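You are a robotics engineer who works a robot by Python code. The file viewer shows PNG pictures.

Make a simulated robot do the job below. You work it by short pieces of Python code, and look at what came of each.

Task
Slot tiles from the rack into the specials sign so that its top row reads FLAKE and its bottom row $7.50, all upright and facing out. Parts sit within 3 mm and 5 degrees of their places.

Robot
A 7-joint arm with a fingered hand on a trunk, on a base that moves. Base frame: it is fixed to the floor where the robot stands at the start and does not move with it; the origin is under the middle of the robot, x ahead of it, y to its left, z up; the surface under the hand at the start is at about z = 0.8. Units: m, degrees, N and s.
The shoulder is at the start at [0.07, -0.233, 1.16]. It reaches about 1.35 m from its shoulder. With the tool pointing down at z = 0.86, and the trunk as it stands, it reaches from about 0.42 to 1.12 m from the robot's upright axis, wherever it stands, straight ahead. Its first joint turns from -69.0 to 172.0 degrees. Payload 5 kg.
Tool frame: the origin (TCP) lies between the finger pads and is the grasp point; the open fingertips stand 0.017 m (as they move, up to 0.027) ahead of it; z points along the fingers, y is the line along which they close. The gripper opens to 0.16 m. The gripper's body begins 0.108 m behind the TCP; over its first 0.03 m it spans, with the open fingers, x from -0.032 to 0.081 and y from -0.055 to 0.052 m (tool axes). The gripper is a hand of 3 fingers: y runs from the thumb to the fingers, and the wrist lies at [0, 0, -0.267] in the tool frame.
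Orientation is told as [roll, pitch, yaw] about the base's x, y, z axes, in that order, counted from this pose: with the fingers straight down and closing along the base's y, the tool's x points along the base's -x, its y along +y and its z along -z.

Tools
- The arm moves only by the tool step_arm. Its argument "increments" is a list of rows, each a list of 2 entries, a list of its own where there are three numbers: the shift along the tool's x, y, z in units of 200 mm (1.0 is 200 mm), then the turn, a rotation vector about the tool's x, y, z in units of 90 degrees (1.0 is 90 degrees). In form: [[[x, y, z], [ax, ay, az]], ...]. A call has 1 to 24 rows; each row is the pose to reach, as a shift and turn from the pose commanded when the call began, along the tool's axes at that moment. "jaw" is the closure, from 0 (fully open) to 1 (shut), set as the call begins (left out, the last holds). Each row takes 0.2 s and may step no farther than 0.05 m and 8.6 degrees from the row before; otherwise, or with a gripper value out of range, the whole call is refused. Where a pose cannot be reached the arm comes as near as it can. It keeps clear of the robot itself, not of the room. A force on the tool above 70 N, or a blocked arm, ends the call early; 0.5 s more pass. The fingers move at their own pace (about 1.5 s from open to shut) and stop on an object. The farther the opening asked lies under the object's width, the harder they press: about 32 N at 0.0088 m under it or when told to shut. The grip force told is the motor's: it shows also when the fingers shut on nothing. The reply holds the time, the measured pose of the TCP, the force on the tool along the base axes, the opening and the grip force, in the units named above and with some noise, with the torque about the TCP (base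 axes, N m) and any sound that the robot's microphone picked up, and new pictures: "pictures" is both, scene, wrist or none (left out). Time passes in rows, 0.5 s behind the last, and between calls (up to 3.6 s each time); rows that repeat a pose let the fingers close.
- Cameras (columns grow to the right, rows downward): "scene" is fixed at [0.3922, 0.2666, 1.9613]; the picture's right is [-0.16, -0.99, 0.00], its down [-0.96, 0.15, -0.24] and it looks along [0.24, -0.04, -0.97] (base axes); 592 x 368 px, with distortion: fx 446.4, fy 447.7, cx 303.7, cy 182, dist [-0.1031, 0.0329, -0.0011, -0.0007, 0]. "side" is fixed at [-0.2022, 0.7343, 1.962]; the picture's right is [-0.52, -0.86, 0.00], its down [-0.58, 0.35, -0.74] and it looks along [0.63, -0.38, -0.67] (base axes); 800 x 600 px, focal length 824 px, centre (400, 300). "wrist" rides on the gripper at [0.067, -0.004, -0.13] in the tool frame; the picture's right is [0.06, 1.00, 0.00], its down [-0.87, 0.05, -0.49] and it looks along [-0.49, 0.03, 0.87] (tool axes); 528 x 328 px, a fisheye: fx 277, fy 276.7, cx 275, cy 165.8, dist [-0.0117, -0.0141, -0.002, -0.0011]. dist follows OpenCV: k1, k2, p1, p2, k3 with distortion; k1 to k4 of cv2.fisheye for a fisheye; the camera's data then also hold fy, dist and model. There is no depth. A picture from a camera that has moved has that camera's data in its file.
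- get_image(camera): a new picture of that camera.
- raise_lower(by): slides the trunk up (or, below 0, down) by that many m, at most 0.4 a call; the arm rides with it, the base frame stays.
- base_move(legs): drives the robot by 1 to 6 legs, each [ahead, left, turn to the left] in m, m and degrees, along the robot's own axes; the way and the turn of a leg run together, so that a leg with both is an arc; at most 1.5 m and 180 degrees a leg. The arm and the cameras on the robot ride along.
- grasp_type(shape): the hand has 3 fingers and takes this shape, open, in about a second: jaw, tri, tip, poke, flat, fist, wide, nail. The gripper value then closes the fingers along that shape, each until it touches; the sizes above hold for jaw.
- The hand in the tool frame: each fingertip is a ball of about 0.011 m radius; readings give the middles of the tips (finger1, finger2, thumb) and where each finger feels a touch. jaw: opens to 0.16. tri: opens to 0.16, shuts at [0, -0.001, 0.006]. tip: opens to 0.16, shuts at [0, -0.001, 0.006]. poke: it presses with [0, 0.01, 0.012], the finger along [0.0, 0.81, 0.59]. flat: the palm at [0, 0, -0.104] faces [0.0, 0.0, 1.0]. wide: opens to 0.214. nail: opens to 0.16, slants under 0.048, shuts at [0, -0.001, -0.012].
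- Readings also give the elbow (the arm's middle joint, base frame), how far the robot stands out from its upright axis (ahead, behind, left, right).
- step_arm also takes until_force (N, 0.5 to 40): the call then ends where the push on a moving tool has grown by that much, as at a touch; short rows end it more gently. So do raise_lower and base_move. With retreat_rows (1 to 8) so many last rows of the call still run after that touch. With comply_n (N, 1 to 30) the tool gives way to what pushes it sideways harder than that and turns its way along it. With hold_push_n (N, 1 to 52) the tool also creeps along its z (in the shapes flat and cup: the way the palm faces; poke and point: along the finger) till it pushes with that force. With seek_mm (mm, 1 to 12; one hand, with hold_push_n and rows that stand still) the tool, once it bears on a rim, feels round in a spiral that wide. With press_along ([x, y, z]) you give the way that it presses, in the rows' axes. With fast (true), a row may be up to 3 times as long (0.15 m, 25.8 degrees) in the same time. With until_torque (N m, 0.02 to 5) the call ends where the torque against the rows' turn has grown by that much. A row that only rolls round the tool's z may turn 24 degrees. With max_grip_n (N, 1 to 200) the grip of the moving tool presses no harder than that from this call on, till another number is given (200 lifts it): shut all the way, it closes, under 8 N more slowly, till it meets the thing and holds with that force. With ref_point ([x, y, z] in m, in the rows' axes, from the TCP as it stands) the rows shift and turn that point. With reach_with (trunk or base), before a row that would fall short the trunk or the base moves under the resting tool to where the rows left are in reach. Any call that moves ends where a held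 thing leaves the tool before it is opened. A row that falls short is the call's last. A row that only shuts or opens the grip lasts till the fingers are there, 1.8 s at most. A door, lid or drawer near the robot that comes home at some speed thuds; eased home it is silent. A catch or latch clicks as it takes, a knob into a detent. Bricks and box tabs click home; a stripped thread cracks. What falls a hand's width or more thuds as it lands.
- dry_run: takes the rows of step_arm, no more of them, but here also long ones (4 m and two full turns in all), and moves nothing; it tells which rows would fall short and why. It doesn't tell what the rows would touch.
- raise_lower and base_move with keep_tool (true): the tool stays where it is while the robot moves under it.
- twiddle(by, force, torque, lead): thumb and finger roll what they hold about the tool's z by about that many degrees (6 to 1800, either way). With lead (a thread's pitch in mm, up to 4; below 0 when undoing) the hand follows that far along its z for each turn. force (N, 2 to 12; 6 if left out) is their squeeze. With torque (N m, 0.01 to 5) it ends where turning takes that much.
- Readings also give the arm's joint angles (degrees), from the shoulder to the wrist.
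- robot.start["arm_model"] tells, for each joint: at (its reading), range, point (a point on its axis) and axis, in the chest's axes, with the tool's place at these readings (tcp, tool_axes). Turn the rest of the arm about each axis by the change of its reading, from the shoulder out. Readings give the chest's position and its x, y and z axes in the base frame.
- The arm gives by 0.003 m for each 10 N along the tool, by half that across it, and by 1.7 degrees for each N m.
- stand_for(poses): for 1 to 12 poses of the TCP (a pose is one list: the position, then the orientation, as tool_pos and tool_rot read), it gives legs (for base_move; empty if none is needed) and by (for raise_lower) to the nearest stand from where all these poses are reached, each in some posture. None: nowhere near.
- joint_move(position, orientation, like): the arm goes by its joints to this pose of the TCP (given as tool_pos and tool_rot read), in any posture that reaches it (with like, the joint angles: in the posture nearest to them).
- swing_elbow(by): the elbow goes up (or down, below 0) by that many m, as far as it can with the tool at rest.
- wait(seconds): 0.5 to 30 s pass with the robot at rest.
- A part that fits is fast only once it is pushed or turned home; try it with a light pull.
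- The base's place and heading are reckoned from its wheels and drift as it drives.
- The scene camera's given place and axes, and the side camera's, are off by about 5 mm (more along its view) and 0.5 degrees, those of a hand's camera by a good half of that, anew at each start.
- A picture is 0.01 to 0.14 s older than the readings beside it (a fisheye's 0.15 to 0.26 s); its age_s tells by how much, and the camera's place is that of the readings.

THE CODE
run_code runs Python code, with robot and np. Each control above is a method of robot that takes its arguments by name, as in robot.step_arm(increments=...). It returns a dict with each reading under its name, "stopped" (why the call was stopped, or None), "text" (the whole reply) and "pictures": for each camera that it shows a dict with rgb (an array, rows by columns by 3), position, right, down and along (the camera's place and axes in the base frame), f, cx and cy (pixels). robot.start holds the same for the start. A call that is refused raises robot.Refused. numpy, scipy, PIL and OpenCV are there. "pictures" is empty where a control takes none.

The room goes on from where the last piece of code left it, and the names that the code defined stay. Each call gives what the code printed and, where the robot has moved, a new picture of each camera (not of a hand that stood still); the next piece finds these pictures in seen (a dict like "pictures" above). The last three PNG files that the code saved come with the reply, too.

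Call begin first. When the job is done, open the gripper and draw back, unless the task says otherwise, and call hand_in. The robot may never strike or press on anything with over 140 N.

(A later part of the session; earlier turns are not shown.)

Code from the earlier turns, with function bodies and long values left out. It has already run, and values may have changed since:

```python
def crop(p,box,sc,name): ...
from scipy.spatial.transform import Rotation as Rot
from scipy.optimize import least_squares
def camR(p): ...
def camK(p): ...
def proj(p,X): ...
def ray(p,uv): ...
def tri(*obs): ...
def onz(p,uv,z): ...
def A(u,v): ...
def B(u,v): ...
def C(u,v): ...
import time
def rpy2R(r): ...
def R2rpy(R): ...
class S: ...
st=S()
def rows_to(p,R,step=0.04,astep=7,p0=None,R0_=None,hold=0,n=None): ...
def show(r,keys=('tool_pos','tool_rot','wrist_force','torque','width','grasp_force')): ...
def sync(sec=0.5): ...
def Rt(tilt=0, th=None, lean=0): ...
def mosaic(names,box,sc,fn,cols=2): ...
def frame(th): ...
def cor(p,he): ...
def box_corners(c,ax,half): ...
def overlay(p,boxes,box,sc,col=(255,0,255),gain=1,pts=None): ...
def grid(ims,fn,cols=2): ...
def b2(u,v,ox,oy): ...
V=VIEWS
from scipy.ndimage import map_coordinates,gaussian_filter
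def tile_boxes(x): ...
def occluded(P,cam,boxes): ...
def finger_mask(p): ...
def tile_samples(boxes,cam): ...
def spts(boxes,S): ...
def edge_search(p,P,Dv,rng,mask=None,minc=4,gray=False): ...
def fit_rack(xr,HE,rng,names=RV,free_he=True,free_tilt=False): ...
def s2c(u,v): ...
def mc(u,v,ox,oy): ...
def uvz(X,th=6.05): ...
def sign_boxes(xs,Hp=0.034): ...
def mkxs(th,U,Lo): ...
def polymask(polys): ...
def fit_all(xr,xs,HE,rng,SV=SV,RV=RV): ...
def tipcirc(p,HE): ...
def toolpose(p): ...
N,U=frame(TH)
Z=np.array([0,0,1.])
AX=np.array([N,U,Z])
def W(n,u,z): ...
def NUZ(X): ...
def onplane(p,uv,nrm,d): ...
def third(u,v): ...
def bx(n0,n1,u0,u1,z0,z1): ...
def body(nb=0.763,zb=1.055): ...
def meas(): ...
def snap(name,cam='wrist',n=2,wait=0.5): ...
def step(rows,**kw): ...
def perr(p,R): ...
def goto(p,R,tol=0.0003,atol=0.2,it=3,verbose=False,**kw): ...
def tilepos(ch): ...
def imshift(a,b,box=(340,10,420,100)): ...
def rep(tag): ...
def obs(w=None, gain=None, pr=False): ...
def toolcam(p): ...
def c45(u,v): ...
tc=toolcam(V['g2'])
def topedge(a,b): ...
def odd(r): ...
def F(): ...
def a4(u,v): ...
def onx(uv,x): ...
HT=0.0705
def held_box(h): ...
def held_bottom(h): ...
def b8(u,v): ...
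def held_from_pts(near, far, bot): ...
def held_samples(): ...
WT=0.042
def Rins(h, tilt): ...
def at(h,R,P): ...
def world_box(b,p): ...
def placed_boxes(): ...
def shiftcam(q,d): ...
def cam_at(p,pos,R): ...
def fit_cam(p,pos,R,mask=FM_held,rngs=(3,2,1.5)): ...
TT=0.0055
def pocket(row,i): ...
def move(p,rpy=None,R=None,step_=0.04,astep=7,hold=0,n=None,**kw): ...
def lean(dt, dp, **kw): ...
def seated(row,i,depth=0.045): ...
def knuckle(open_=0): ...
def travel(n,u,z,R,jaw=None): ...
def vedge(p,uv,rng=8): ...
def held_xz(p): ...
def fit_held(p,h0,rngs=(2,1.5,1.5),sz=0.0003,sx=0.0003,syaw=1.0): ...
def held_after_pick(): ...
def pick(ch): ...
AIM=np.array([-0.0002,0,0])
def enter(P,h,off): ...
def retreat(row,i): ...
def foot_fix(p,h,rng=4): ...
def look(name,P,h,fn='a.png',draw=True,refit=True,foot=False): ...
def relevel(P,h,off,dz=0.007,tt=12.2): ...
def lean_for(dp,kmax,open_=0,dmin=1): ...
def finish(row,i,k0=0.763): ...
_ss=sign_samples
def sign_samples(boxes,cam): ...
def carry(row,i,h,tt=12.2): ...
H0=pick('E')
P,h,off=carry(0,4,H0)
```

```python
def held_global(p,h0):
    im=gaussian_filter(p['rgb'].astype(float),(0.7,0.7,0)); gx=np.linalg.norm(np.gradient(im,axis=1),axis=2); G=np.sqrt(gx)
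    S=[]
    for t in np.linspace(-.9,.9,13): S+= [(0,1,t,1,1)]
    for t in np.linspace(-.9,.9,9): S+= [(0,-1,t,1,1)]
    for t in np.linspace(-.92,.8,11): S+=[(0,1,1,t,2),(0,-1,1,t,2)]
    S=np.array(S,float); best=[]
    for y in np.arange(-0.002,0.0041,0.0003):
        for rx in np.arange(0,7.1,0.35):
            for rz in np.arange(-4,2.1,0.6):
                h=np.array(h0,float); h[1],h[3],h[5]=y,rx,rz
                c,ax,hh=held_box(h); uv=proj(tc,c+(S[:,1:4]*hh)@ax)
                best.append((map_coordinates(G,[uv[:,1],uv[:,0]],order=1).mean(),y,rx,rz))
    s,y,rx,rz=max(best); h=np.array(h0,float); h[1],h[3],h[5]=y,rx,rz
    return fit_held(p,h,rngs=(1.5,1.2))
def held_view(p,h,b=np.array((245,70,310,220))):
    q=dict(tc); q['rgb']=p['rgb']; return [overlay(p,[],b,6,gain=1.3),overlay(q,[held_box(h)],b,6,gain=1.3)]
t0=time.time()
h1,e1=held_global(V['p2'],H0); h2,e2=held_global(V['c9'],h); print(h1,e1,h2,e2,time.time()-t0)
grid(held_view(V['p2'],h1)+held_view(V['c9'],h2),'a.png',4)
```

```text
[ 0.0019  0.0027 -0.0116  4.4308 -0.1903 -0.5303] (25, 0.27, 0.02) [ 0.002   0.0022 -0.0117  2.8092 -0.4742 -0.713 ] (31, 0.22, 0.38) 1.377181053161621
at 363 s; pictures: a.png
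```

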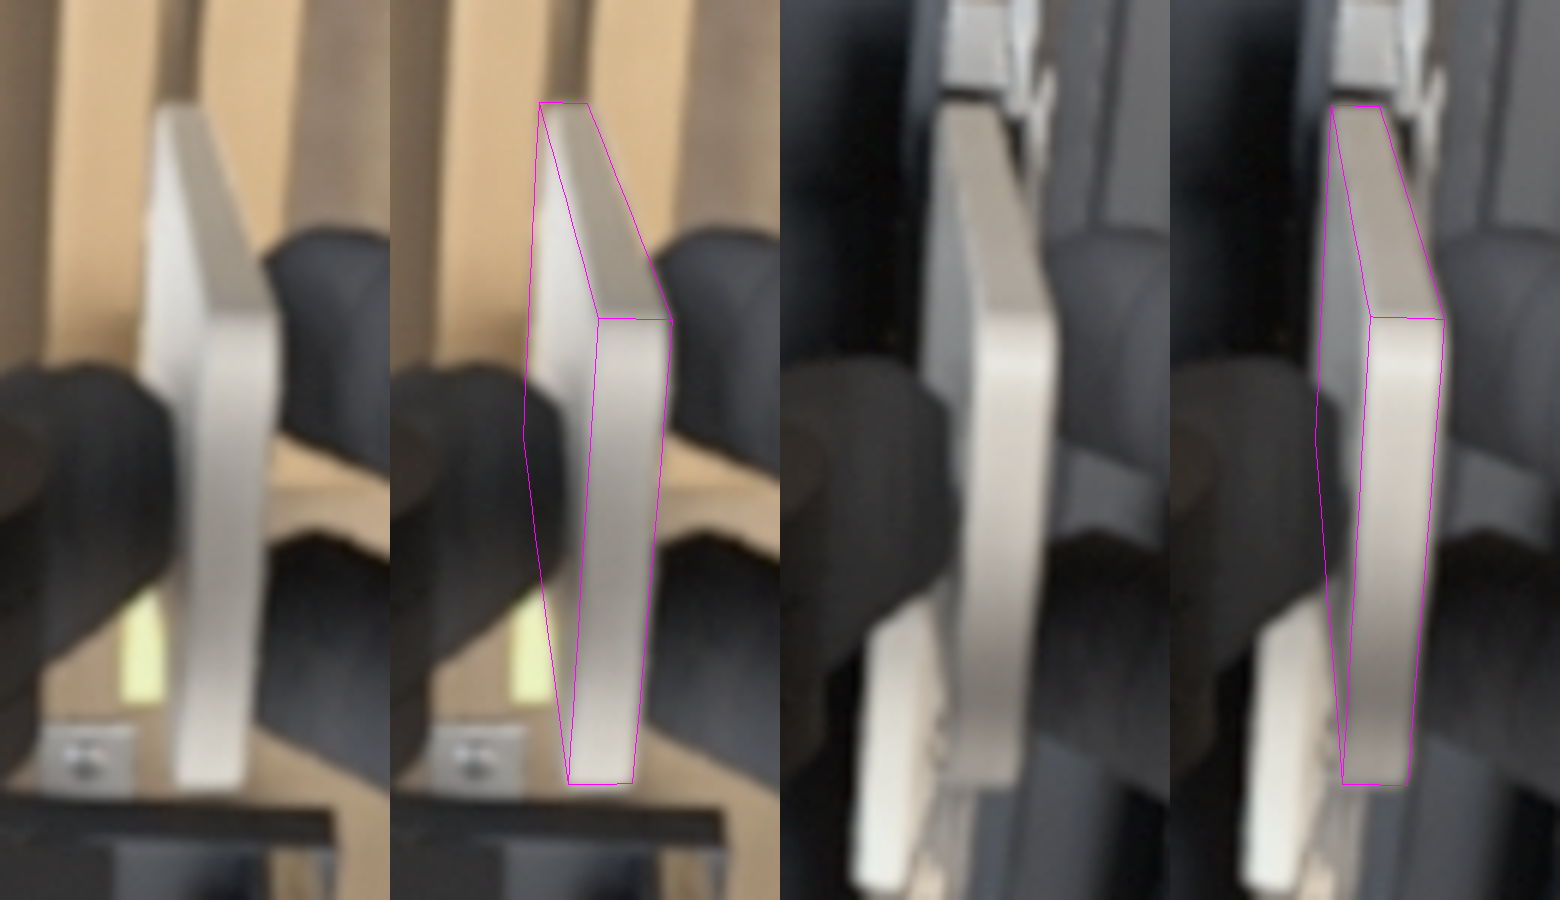

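```python
_ff=foot_fix
def foot_fix(p,h,rng=4):
    h,gv=_ff(p,h,rng)
    def pts(h):
        c,ax,hh=held_box(h); m=h[:3]+ax[1]*WT/2-ax[2]*(HT-0.009); return proj(tc,[m-ax[0]*TT/2,m+ax[0]*TT/2])
    uv=pts(h); g=p['rgb'].astype(float).mean(2); ed=[]
    for (u0,v0),sg in zip(uv,(1,-1)):
        u=np.arange(u0-3.5,u0+3.5,0.1); prof=np.mean([map_coordinates(g,[np.full_like(u,v0+dv),u],order=3) for dv in(-1,0,1)],0)
        d=gaussian_filter(sg*(prof[20:]-prof[:-20]),3,mode='nearest'); ed.append(u[10:-10][d.argmax()])
    def f(z):
        h2=h.copy(); h2[3]=z[0]; return pts(h2)[:,0].mean()-np.mean(ed)
    h2=h.copy(); h2[3]=least_squares(f,[h[3]]).x[0]
    print('   foot edges',np.round(ed,1),'model',np.round(uv[:,0],1))
    if 7<ed[1]-ed[0]<10.3: h=h2
    return h,gv
def held_after_pick():
    s0,a0,b0=held_xz(V['p0']); s,a,b=held_xz(V['p1']); s2,a2,b2_=held_xz(V['p2'])
    print('xz',s0,s,s2,'edges',np.round([a0,b0,a,b,a2,b2_],1).tolist())
    p=V['p2']; h,e=held_global(p,[s[0],0.0003,s[1],2.4,-0.6,0])
    print('held',np.round(h[:3]*1000,1),np.round(h[3:],2),np.round(held_bottom(h)*1000,1),e)
    b=np.array((245,70,310,220))
    grid([overlay(V['p1'],[],b,6,gain=1.2)]+held_view(p,h),'a.png',3)
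    return h
def carry(row,i,h,tt=12.2):
    P=pocket(row,i); R=Rins(h,tt-h[3]); a=NUZ(at(h,R,P)); c=NUZ(st.p); zt=1.05
    travel(c[0],c[1],zt,st.R)
    travel(0.64,0.28,zt,R)
    r=travel(0.64,a[1],zt,R); print(r['joint angles'],r['elbow'])
    move(W(a[0],a[1],zt if row==0 else 1.0),R=R,step_=0.02); obs()
    r=move(at(h,R,P+Z*0.035),R=R,step_=0.012,until_force=4); obs()
    if r['stopped']: raise Exception('touch')
    r=move(at(h,R,P+Z*0.020),R=R,step_=0.008,until_force=4)
    if r['stopped']: raise Exception('touch')
    h,_=held_global(snap('c20'),h)
    off,h=look('c20',P,h,draw=False,foot=True); ims=st.ims
    R=Rins(h,tt-h[3]); foot=st.p+st.R@held_bottom(h)
    r=move(at(h,R,foot+AX.T@(AIM-off)+Z*0.009),R=R,step_=0.004,until_force=4)
    off,h=look('c9',P,h,draw=False,foot=True); grid(ims+st.ims+[im.resize((im.width*720//900,720)) for im in held_view(V['c9'],h)[1:]],'b.png',5)
    return P,h,off
off,h=look('c9',P,h2,draw=False,foot=True)
off,h=relevel(P,h,off)
off,s_=enter(P,h,off)
```

```text
foot edges [270.7 281.2] model [271.9 280.4]
c9 foot off mm [-0.94 -1.11 10.09] yaw/roll [1.63 0.39] h [  2.    2.1 -11.8] [ 2.83 -0.47 -0.59] ((31, 0.2, 0.41), 82) cam [ 0.9 -0.1  1.1] (14, 0.18) F [-0.6 -0.3 -0.2] kn [0.7604 0.3354 1.0606]
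   foot edges [270.8 281.3] model [272.1 280.6]
c7 foot off mm [0.59 0.02 5.93] yaw/roll [-0.13 -0.05] h [  2.    2.1 -11.8] [ 2.68 -0.54 -0.53] ((32, 0.22, 0.39), 75) cam [ 1.3 -0.3  0. ] (14, 0.16) F [ 0.2 -0.1 -0.3] kn [0.7601 0.3348 1.0579]
e3 foot off mm [-0.89  0.74  3.19] yaw/roll [-0.13 -0.02] h [  2.    2.1 -11.8] [ 2.68 -0.54 -0.53] None cam [0.6 0.5 0.4] (14, 0.16) F [-0.1 -0.2 -0.3] kn [0.7594 0.3348 1.0548]
e-5 foot off mm [ 1.11 -1.56 -5.26] yaw/roll [-0.11  0.01] h [  2.    2.2 -11.8] [ 3.3  -0.54 -0.61] (32, 0.24, 0.39) cam [ 1.  -0.9  0. ] (12, 0.16) F [ 0.3  0.2 -0. ] kn [0.7603 0.3339 1.0466]
at 368 s; pictures: scene, wrist, side, a.png, b.png
```

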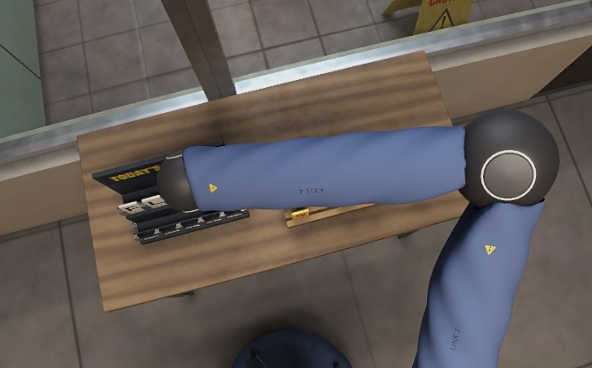

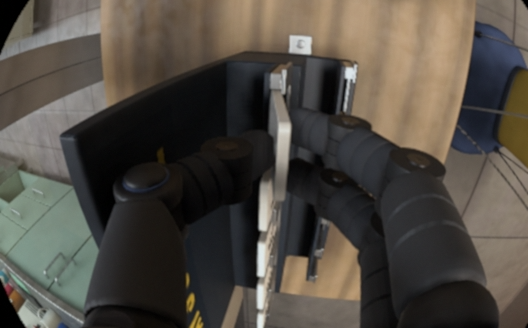

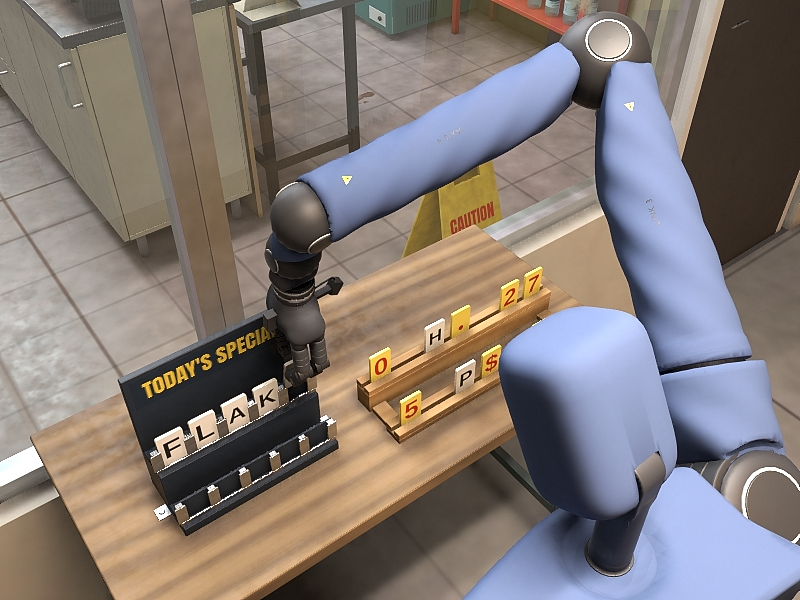

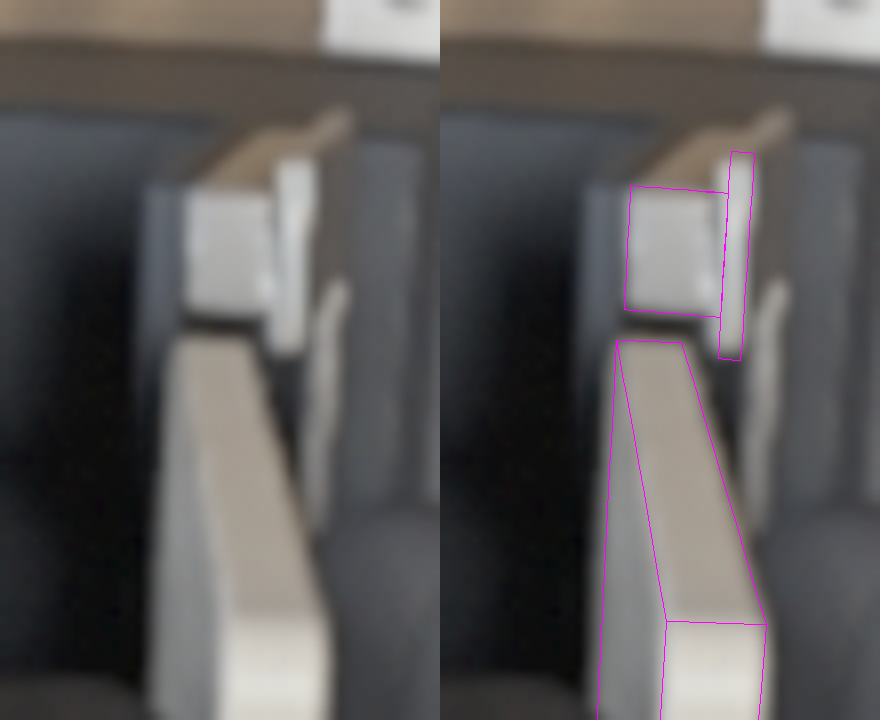

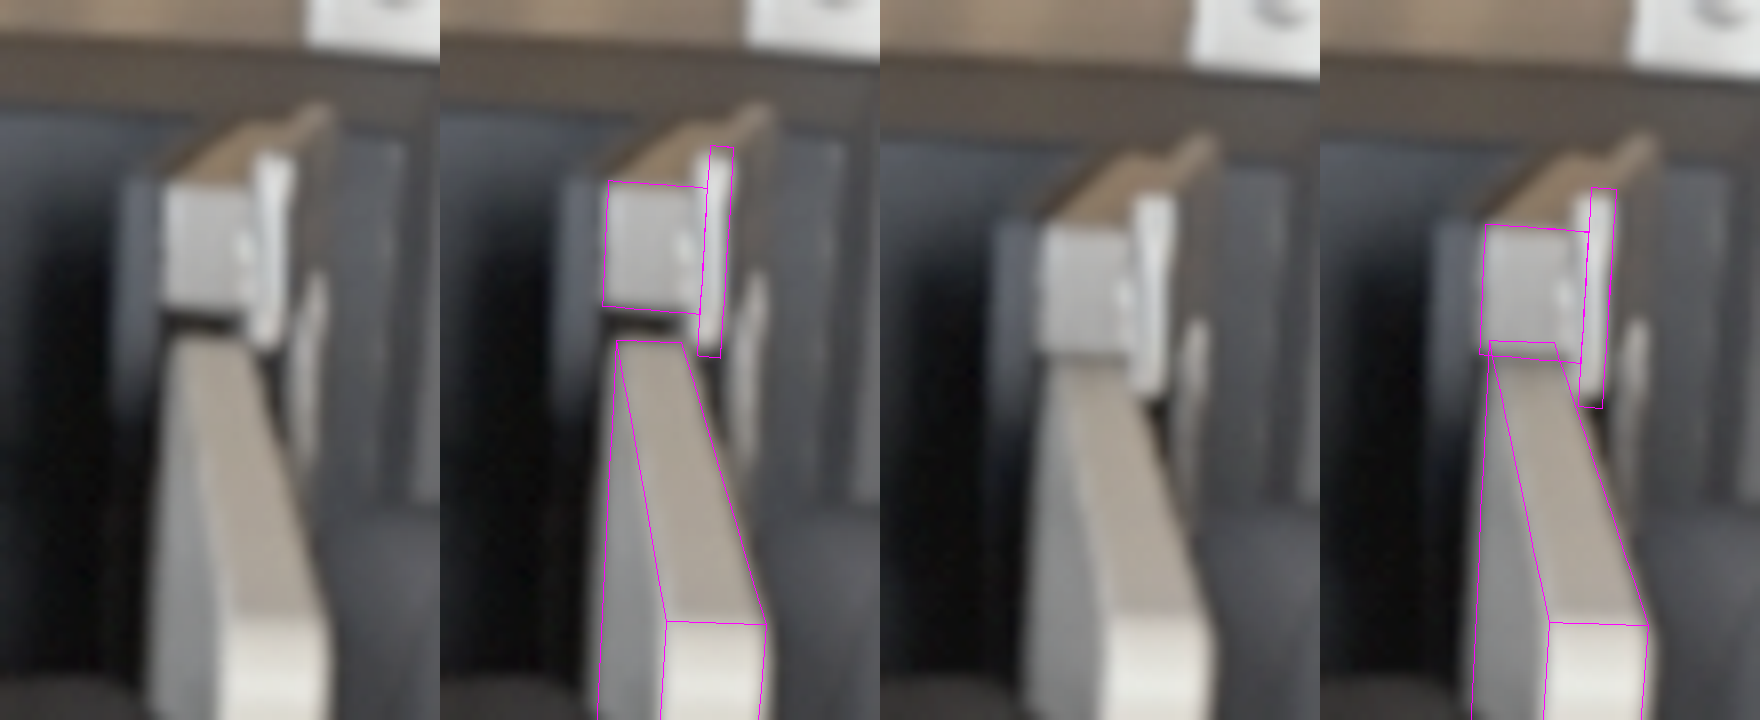

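```python
def finish(row,i,k0=0.763,du=0):
    dp=W(0.002,du,-0.002); r=lean(lean_for(dp,k0-0.004),dp,n=2,max_grip_n=6); print('F',AX@np.array(r['wrist_force']),r.get('touch'))
    dp=W(0.002,0,-0.003); r=lean(lean_for(dp,k0-0.0065),dp,n=3); p=snap('f0'); print('F',AX@np.array(st.last['mean force']),st.last.get('touch'),knuckle())
    dp=W(0.003,0,0); r=lean(lean_for(dp,k0-0.003,0.004),dp,n=2,hold=1,jaw=0.92); p=snap('f1'); print('F',AX@np.array(st.last['mean force']),st.last.get('touch'),knuckle(0.004),odd(r),st.last['tool_rot'])
    q,d,e=fit_cam(p,st.p,st.R)
    b=np.array((230,50,340,220))
    grid([overlay(V['f0'],[],b,5,gain=1.5),overlay(p,[],b,5,gain=1.5),overlay(q,[seated(row,i)],b,5,gain=1.5)],'a.png',3)
finish(0,4,du=0.0007)
```

```text
F [-0.1865 -0.7843  2.5   ] [[0.0149, 0.0045, 0.0064], [-0.0152, 0.0041, 0.006], [0.0, -0.0019, 0.0046]]
F [-0.4494 -0.7958  1.4   ] [[0.0149, 0.0037, 0.0079], [-0.0155, 0.004, 0.0066], [0.0, -0.0025, 0.0043]] [0.7564 0.3346 1.0466]
F [ 0.1693 -0.1996  0.27  ] None [0.76   0.3345 1.0496] [] [-19.0, 0.1, 95.5]
at 372 s; pictures: scene, wrist, side, a.png
```

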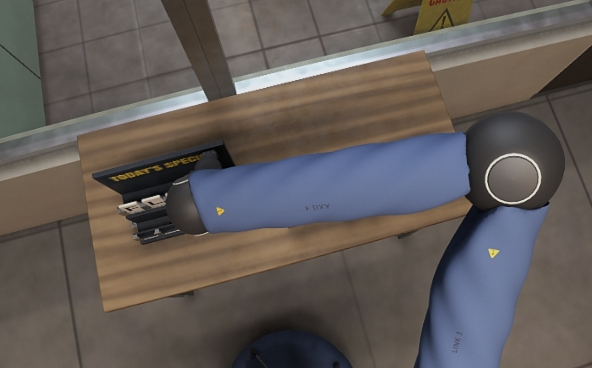

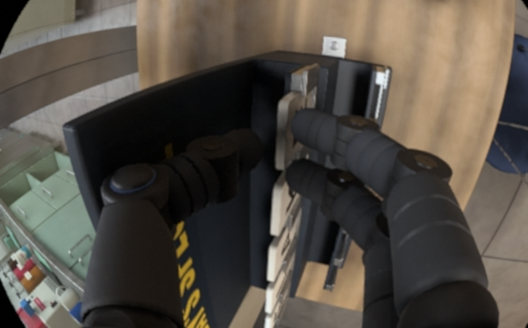

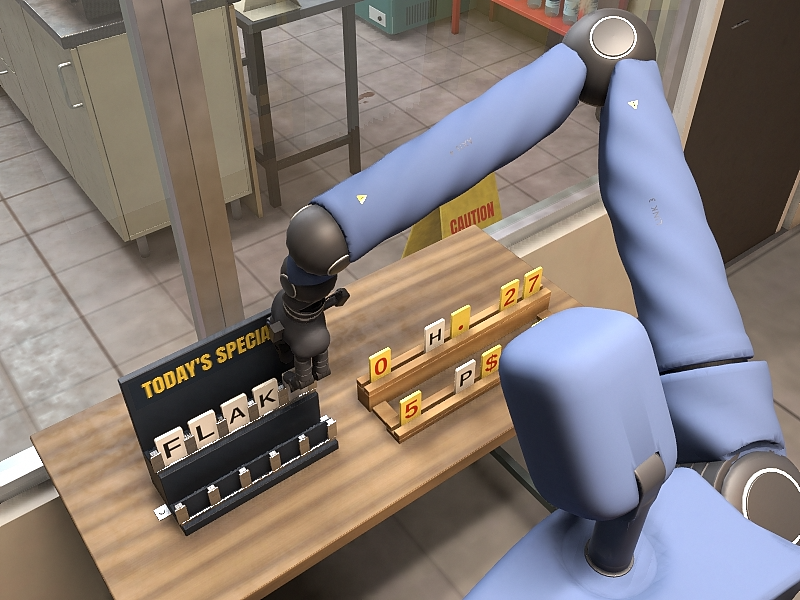

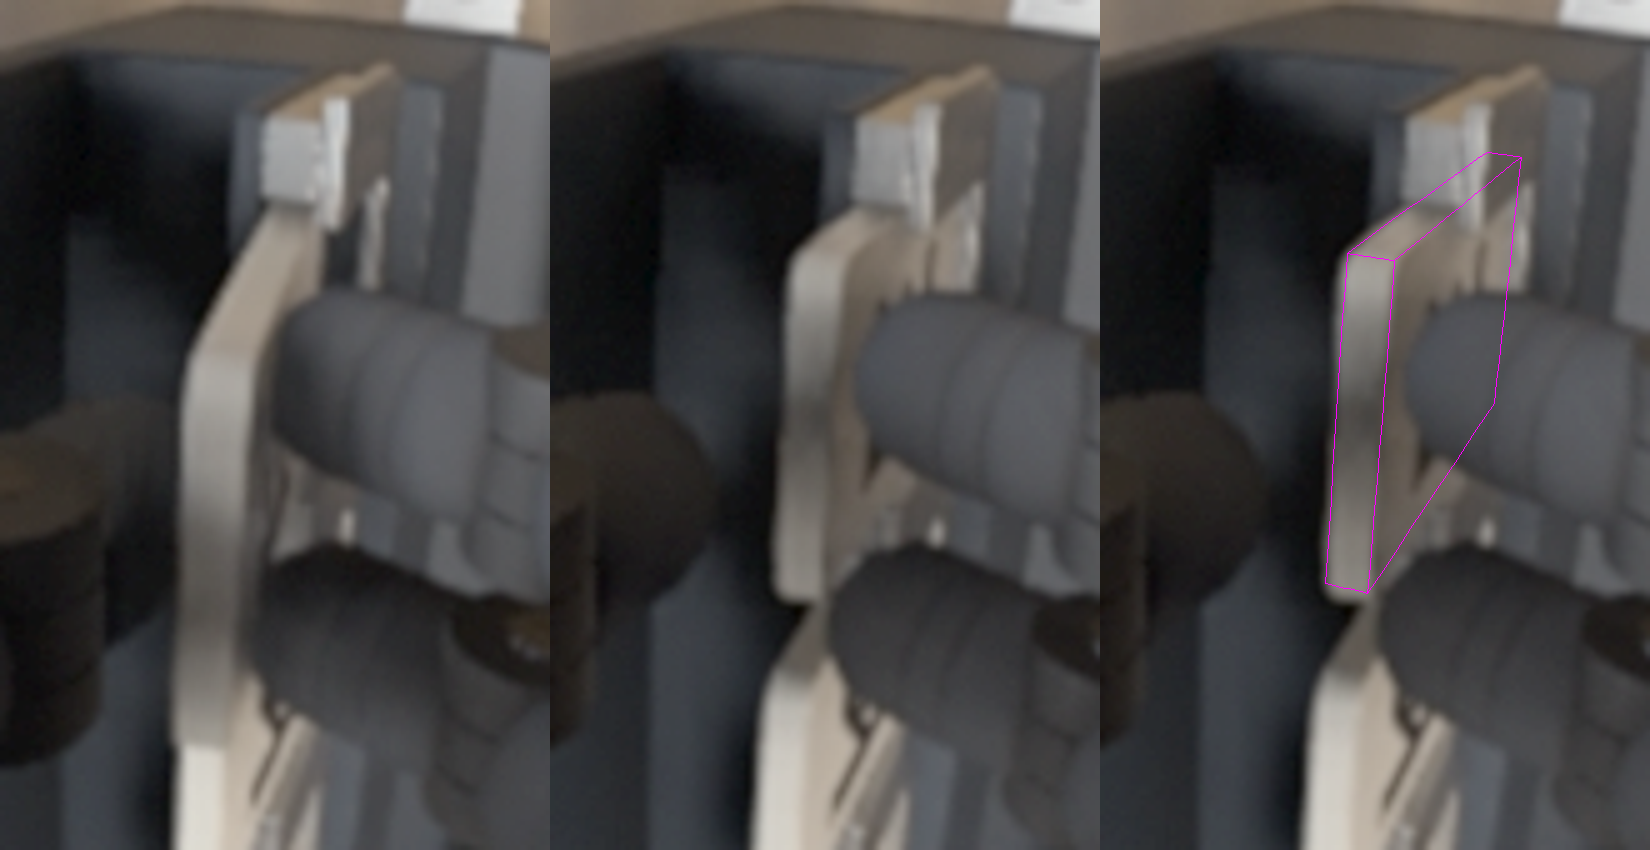

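```python
def enter(P,h,off):
    d=AIM-off; d[:2]*=0.7
    r=move(st.p+AX.T@d+Z*0.003,step_=0.003,until_force=3)
    off,_=look('e3',P,h,draw=False,refit=False); ims=st.ims
    d=AIM-off; d[:2]=np.clip(d[:2]*[0.7,0.45],-0.0012,0.0012)
    r=move(st.p+AX.T@d+W(0.0004,0.0003,-0.005),step_=0.002,until_force=3)
    off,h2=look('e-5',P,h,draw=False); grid(ims+st.ims,'b.png',4)
    return off,r['stopped']
retreat(0,4)
H0=pick('$')
P,h,off=carry(1,0,H0)
```

```text
[138.4, 50.3, -128.5, 122.2, -75.5, 25.0, -30.7] [0.3225, -0.2744, 1.4338]
wrist_force=[-1.7, -0.1, 0.3] | width=0.0028 | grasp_force=11.7 | touch=[[0.0149, 0.0017, 0.0061], [-0.0142, 0.0027, 0.0057], [0.0001, -0.0042, 0.0039]] 
wrist_force=[-0.3, 0.4, -0.3] | width=0.003 | grasp_force=11.9 | touch=[[0.0151, 0.0021, 0.0058], [-0.0153, 0.0019, 0.0061], [0.0003, -0.0039, 0.0038]] 
xz [ 0.0021 -0.0115] [ 0.0022 -0.0118] [ 0.0022 -0.0118] edges [[121.9, 20.2], [199.8, 61.0], [121.9, 21.1], [200.1, 61.9], [121.9, 15.5], [200.1, 13.7]]
held [  2.1  -0.1 -11.8] [ 1.82 -0.7   0.02] [ 1.2 -2.4 58.7] (31, 0.2, -0.29)
[132.0, -3.0, -104.7, 104.9, -65.6, 25.9, 13.6] [0.47, 0.2091, 1.5253]
   foot edges [269.2 278.6] model [269.4 277.9]
c20 foot off mm [-0.15  0.04 20.01] yaw/roll [ 0.39 -0.08] h [  2.   -0.5 -11.8] [ 1.85 -0.95 -0.18] ((37, 0.16, 0.45), 43) cam [-0.4 -0.3 -0.2] (15, 0.32) F [-0.2 -0.  -0. ] kn [0.703  0.5589 0.9975]
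   foot edges [269.7 278.4] model [269.7 278.1]
c9 foot off mm [-0.22 -0.72  8.17] yaw/roll [-0.04  0.2 ] h [  2.1  -0.5 -11.8] [ 1.78 -0.88 -0.13] ((37, 0.19, 0.41), 64) cam [-0.6 -1.1 -0.9] (13, 0.23) F [ 0.1 -0.  -0.5] kn [0.7033 0.5594 0.9863]
at 411 s; pictures: scene, wrist, side, a.png
```

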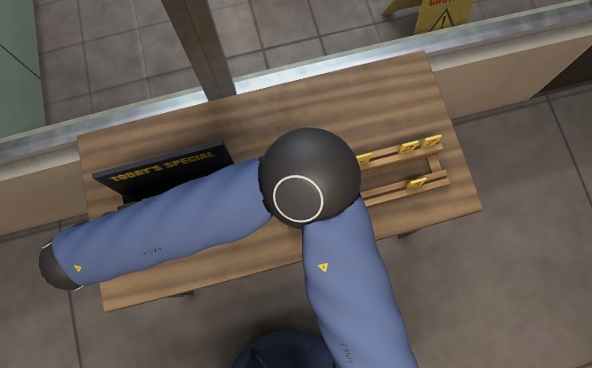

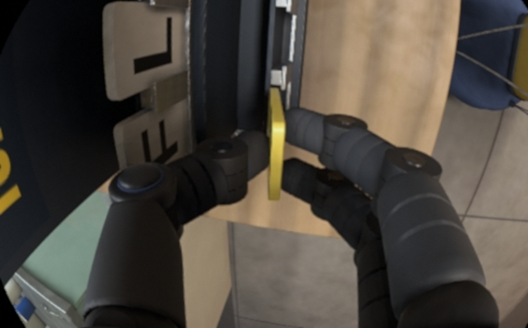

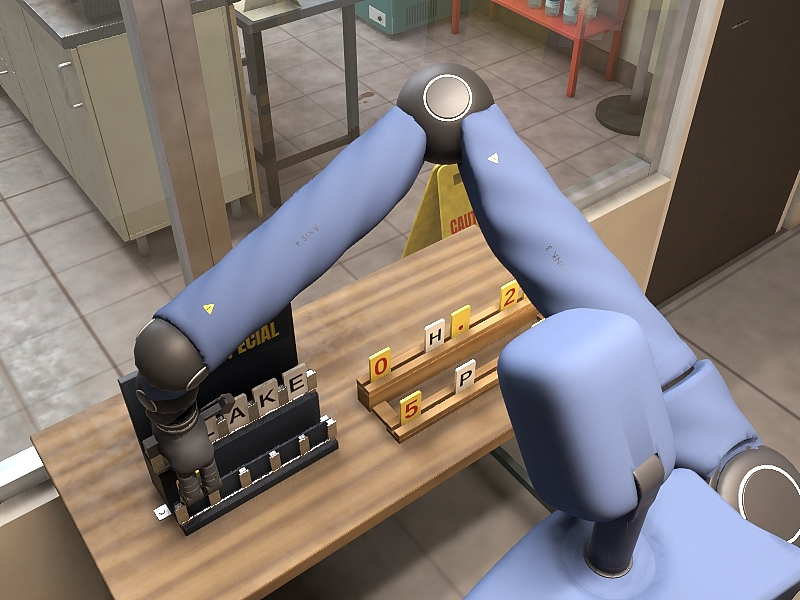

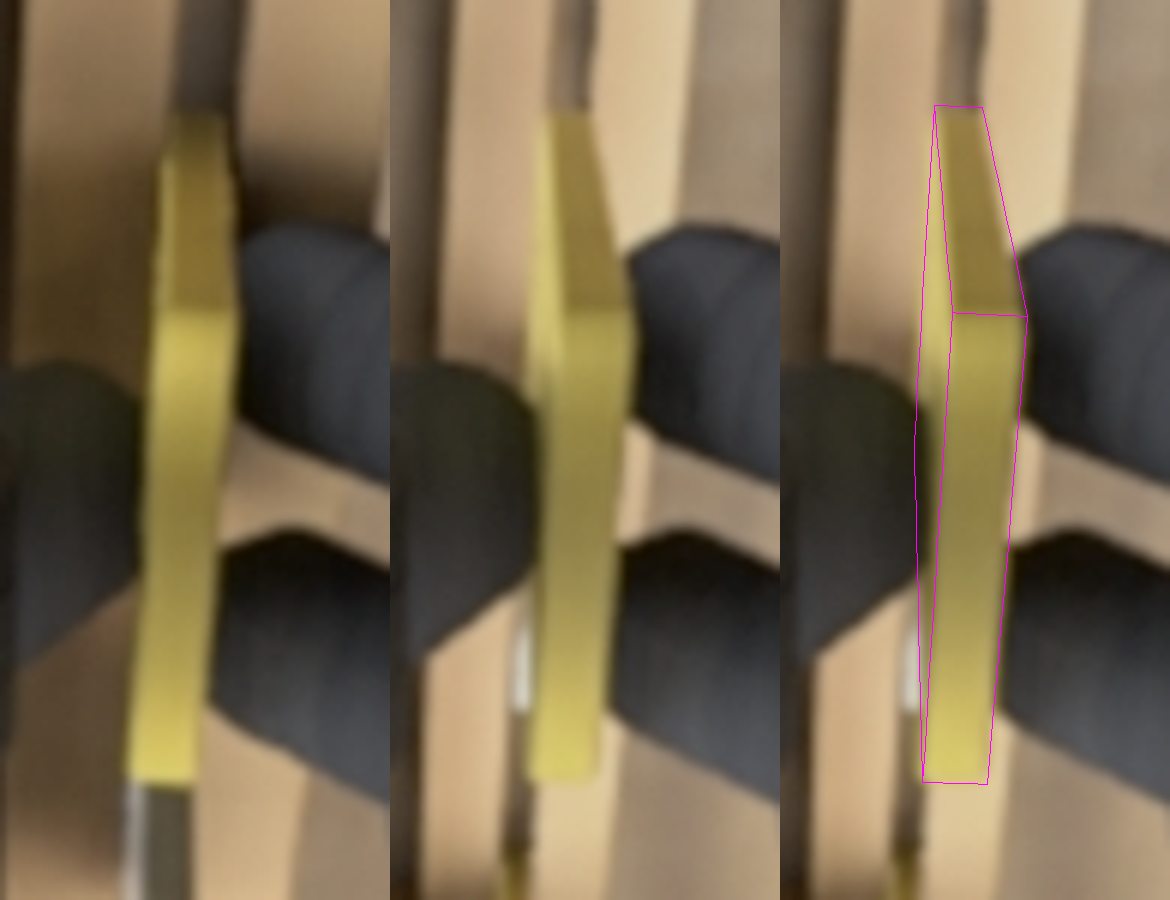

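```python
grid(st.ims+held_view(V['c9'],h)[1:],'a.png',3)
off,s_=enter(P,h,off)
```

```text
e3 foot off mm [-0.26  0.27  3.44] yaw/roll [-0.04  0.27] h [  2.1  -0.5 -11.8] [ 1.78 -0.88 -0.13] None cam [-0.5 -0.5 -0.4] (15, 0.27) F [-0.  -0.1 -0.4] kn [0.7032 0.5599 0.9811]
e-5 foot off mm [ 1.02  0.58 -5.16] yaw/roll [0.11 0.31] h [  1.9   0.1 -11.8] [ 3.42 -0.88 -0.35] (33, 0.31, 0.37) cam [-0.6 -0.7 -0.9] (8, 0.2) F [ 0.3 -0.7  0.2] kn [0.7034 0.5601 0.9726]
at 415 s; pictures: scene, wrist, side, a.png, b.png
```

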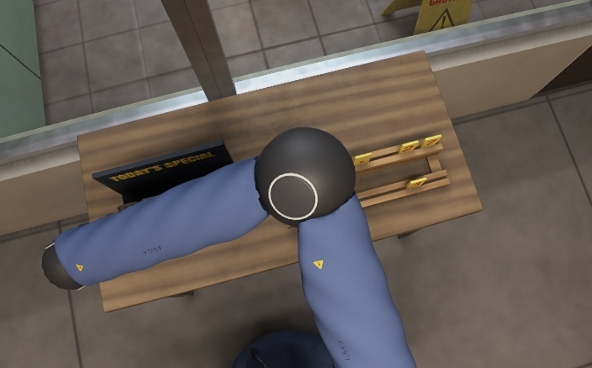

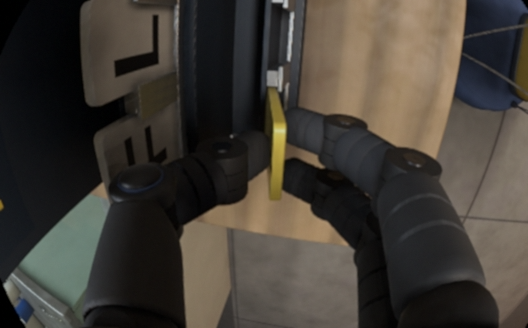

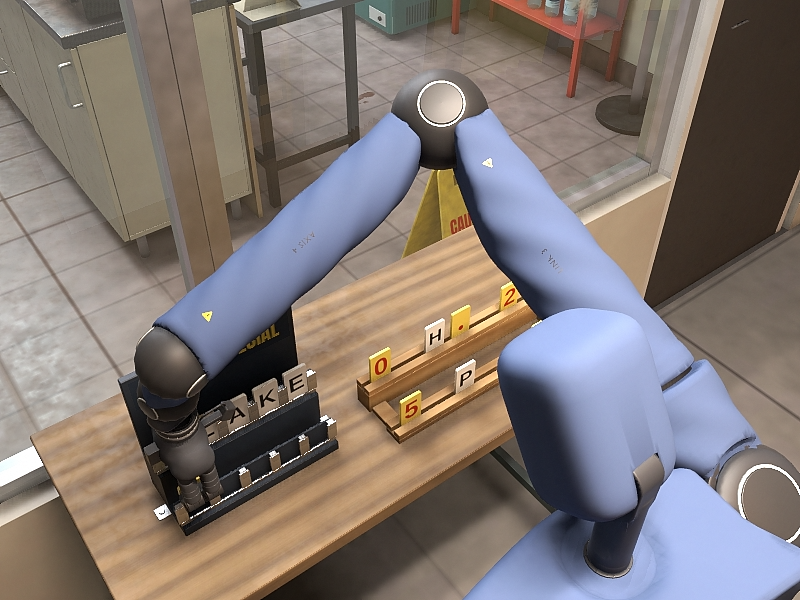

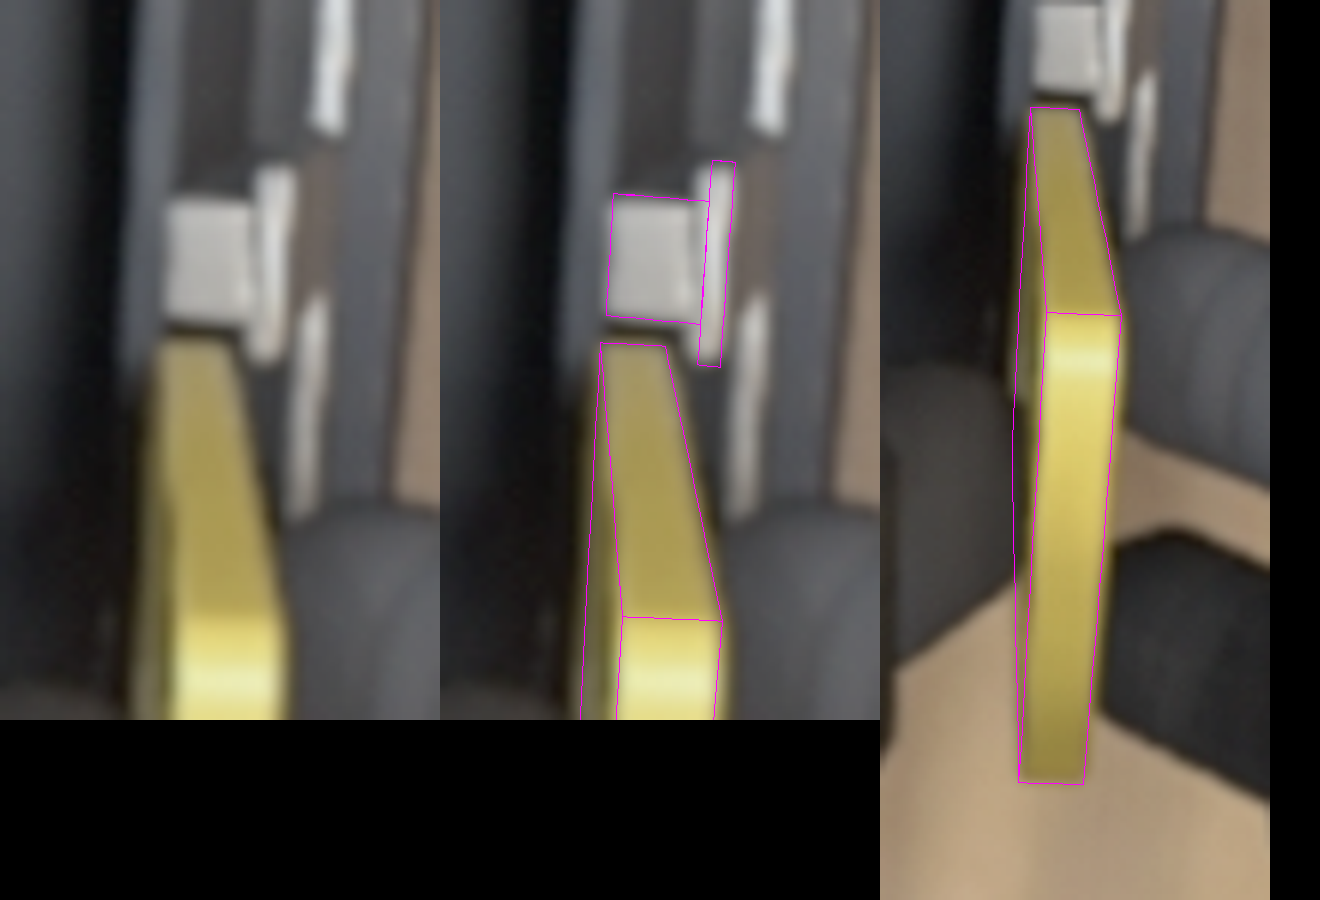

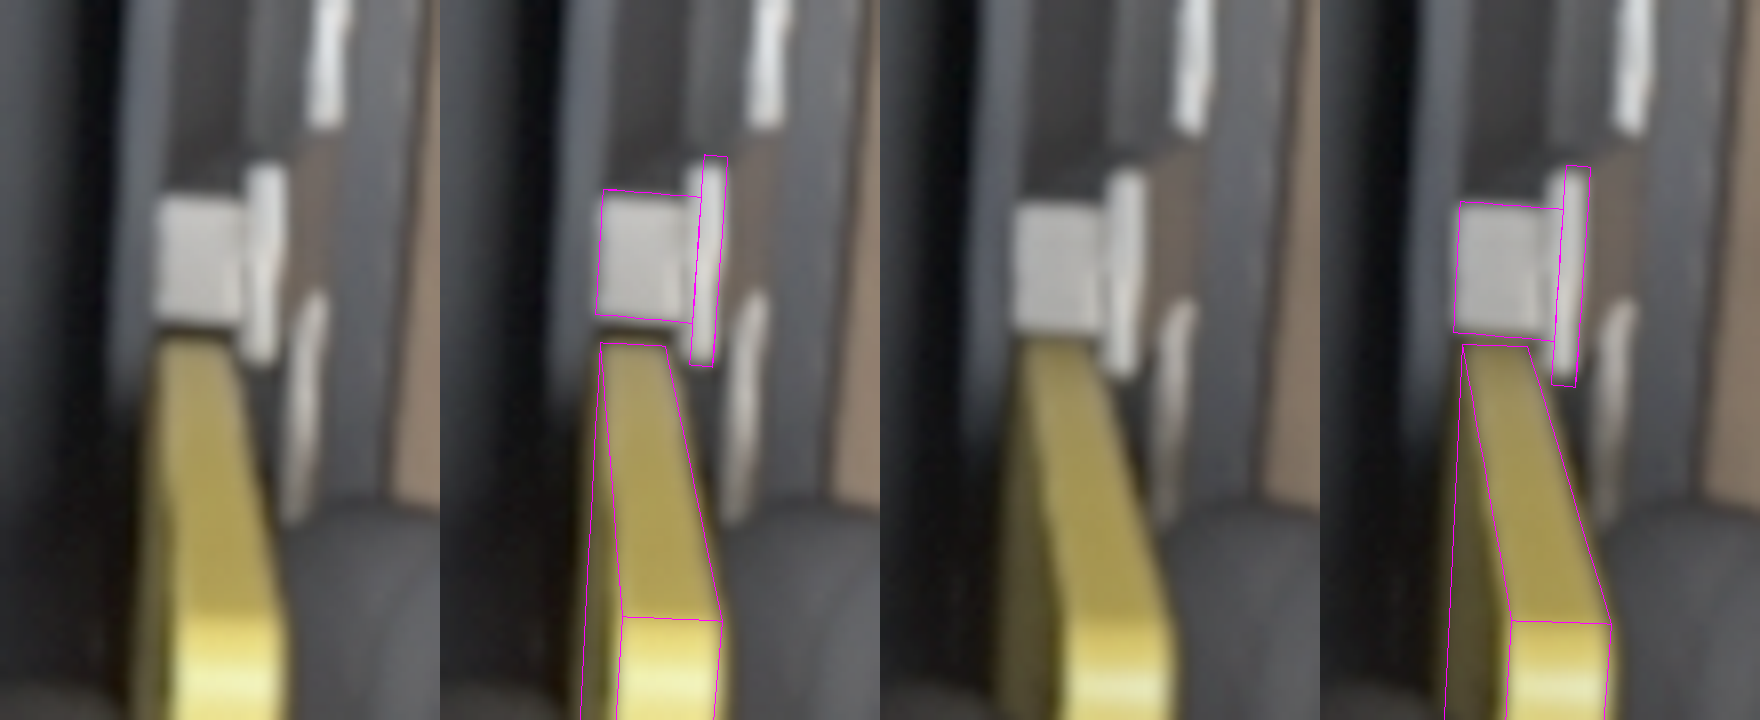

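```python
def finish(row,i,du=0):
    k0=0.763 if row==0 else 0.7105; n0=NUZ(pocket(row,i))[0]
    gn=lambda: NUZ(st.p+st.R@np.array([0,0,0.005]))[0]
    print('grip off',gn()-n0)
    dp=W(n0-0.0095-gn(),du,-0.002); r=lean(lean_for(dp,k0-0.004,dmin=2),dp,n=2,max_grip_n=6); print('F',AX@np.array(r['wrist_force']),r.get('touch'))
    dp=W(n0-0.0075-gn(),0,-0.003); r=lean(lean_for(dp,k0-0.0065),dp,n=3); p=snap('f0'); print('F',AX@np.array(st.last['mean force']),st.last.get('touch'),knuckle())
    dp=W(n0-0.0045-gn(),0,0); r=lean(lean_for(dp,k0-0.003,0.004),dp,n=2,hold=1,jaw=0.92); p=snap('f1'); print('F',AX@np.array(st.last['mean force']),st.last.get('touch'),knuckle(0.004),odd(r),st.last['tool_rot'])
    q,d,e=fit_cam(p,st.p,st.R)
    b=np.array((230,50,340,220))
    grid([overlay(V['f0'],[],b,5,gain=1.5),overlay(p,[],b,5,gain=1.5),overlay(q,[seated(row,i)],b,5,gain=1.5)],'a.png',3)
finish(1,0,du=-0.0003)
```

```text
grip off -0.011760104709566677
F [-0.704  -1.8342  2.    ] [[0.0153, 0.0024, 0.0057], [-0.0144, 0.002, 0.0056], [0.0001, -0.0044, 0.0045]]
F [-0.7533 -1.3661  1.58  ] [[0.0151, 0.0017, 0.0067], [-0.0141, 0.0021, 0.0071], [-0.0002, -0.0044, 0.0034]] [0.7038 0.5598 0.9701]
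F [-0.2029 -0.1991 -0.19  ] None [0.7074 0.5598 0.9731] [] [-16.5, 0.8, 95.7]
at 419 s; pictures: scene, wrist, side, a.png
```

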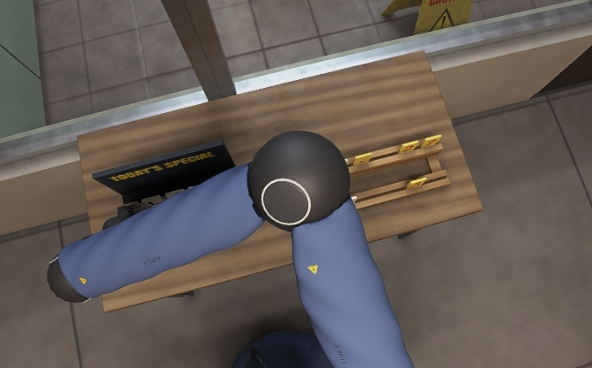

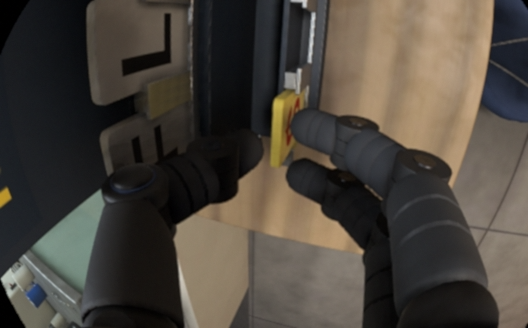

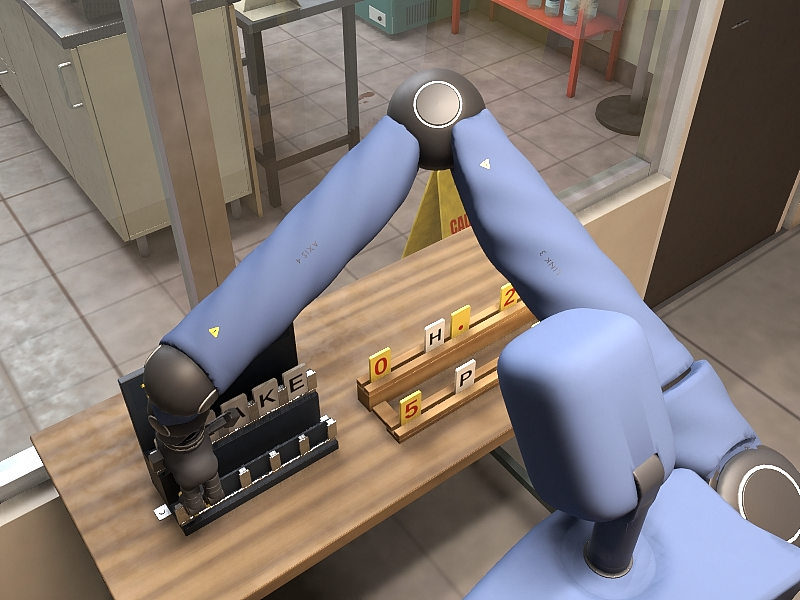

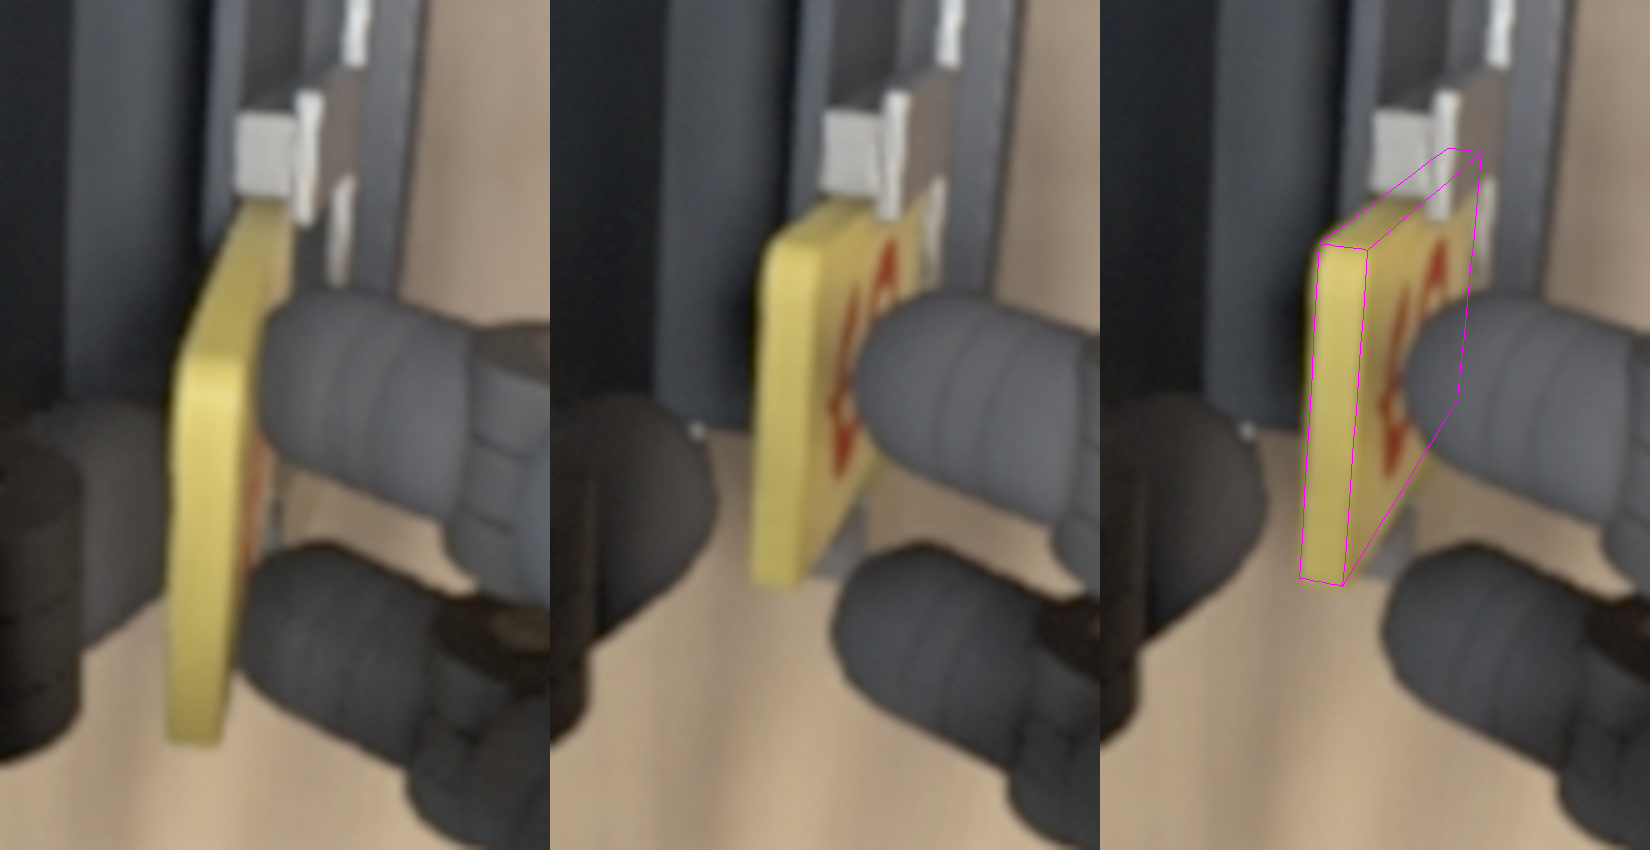

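```python
def showhover():
    grid(st.ims+held_view(V['c9'],h)[1:],'b.png',3)
retreat(1,0)
H0=pick('7')
P,h,off=carry(1,1,H0); showhover()
```

```text
[139.2, 51.9, -139.9, 99.6, -77.5, 26.0, -58.0] [0.316, -0.2841, 1.4206]
wrist_force=[0.1, 0.6, 0.4] | width=0.0015 | grasp_force=11.9 | touch=[[0.015, 0.0044, 0.0055], [-0.0153, 0.0036, 0.006], [0.0005, -0.0021, 0.0049]] 
wrist_force=[0.1, 1.1, 0.7] | width=0.0015 | grasp_force=12.1 | touch=[[0.015, 0.004, 0.0056], [-0.0144, 0.0041, 0.0062], [-0.0005, -0.0028, 0.005]] 
xz [ 0.0017 -0.0103] [ 0.0021 -0.0115] [-0.0054 -0.0024] edges [[121.9, 9.9], [198.8, 65.2], [121.9, 13.4], [199.8, 71.1], [131.1, 6.5], [199.3, 10.3]]
held [  2.    2.2 -11.5] [ 1.64 -0.65 -0.42] [ 1.2  0.1 59. ] (31, 0.26, -0.34)
[131.5, 2.6, -104.9, 109.5, -66.4, 24.5, 12.7] [0.4762, 0.1504, 1.527]
   foot edges [272.3 282. ] model [272.6 281.1]
c20 foot off mm [ 0.06 -0.71 18.96] yaw/roll [-0.26 -0.42] h [  1.9   1.6 -11.4] [ 1.88 -1.07  0.01] ((36, 0.23, 0.42), 34) cam [-0.5 -0.9 -0.9] (15, 0.31) F [-0.4  0.6 -0.3] kn [0.7049 0.5021 0.998 ]
   foot edges [272.6 282.3] model [272.9 281.4]
c9 foot off mm [ 0.13 -0.56  9.51] yaw/roll [-0.16  0.13] h [  1.9   1.5 -11.4] [ 1.64 -0.89  0.04] ((36, 0.19, 0.4), 47) cam [ 0.1 -1.4 -0.5] (15, 0.18) F [-0.2 -0.2  0.5] kn [0.705  0.5038 0.988 ]
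at 463 s; pictures: scene, wrist, side, a.png, b.png
```

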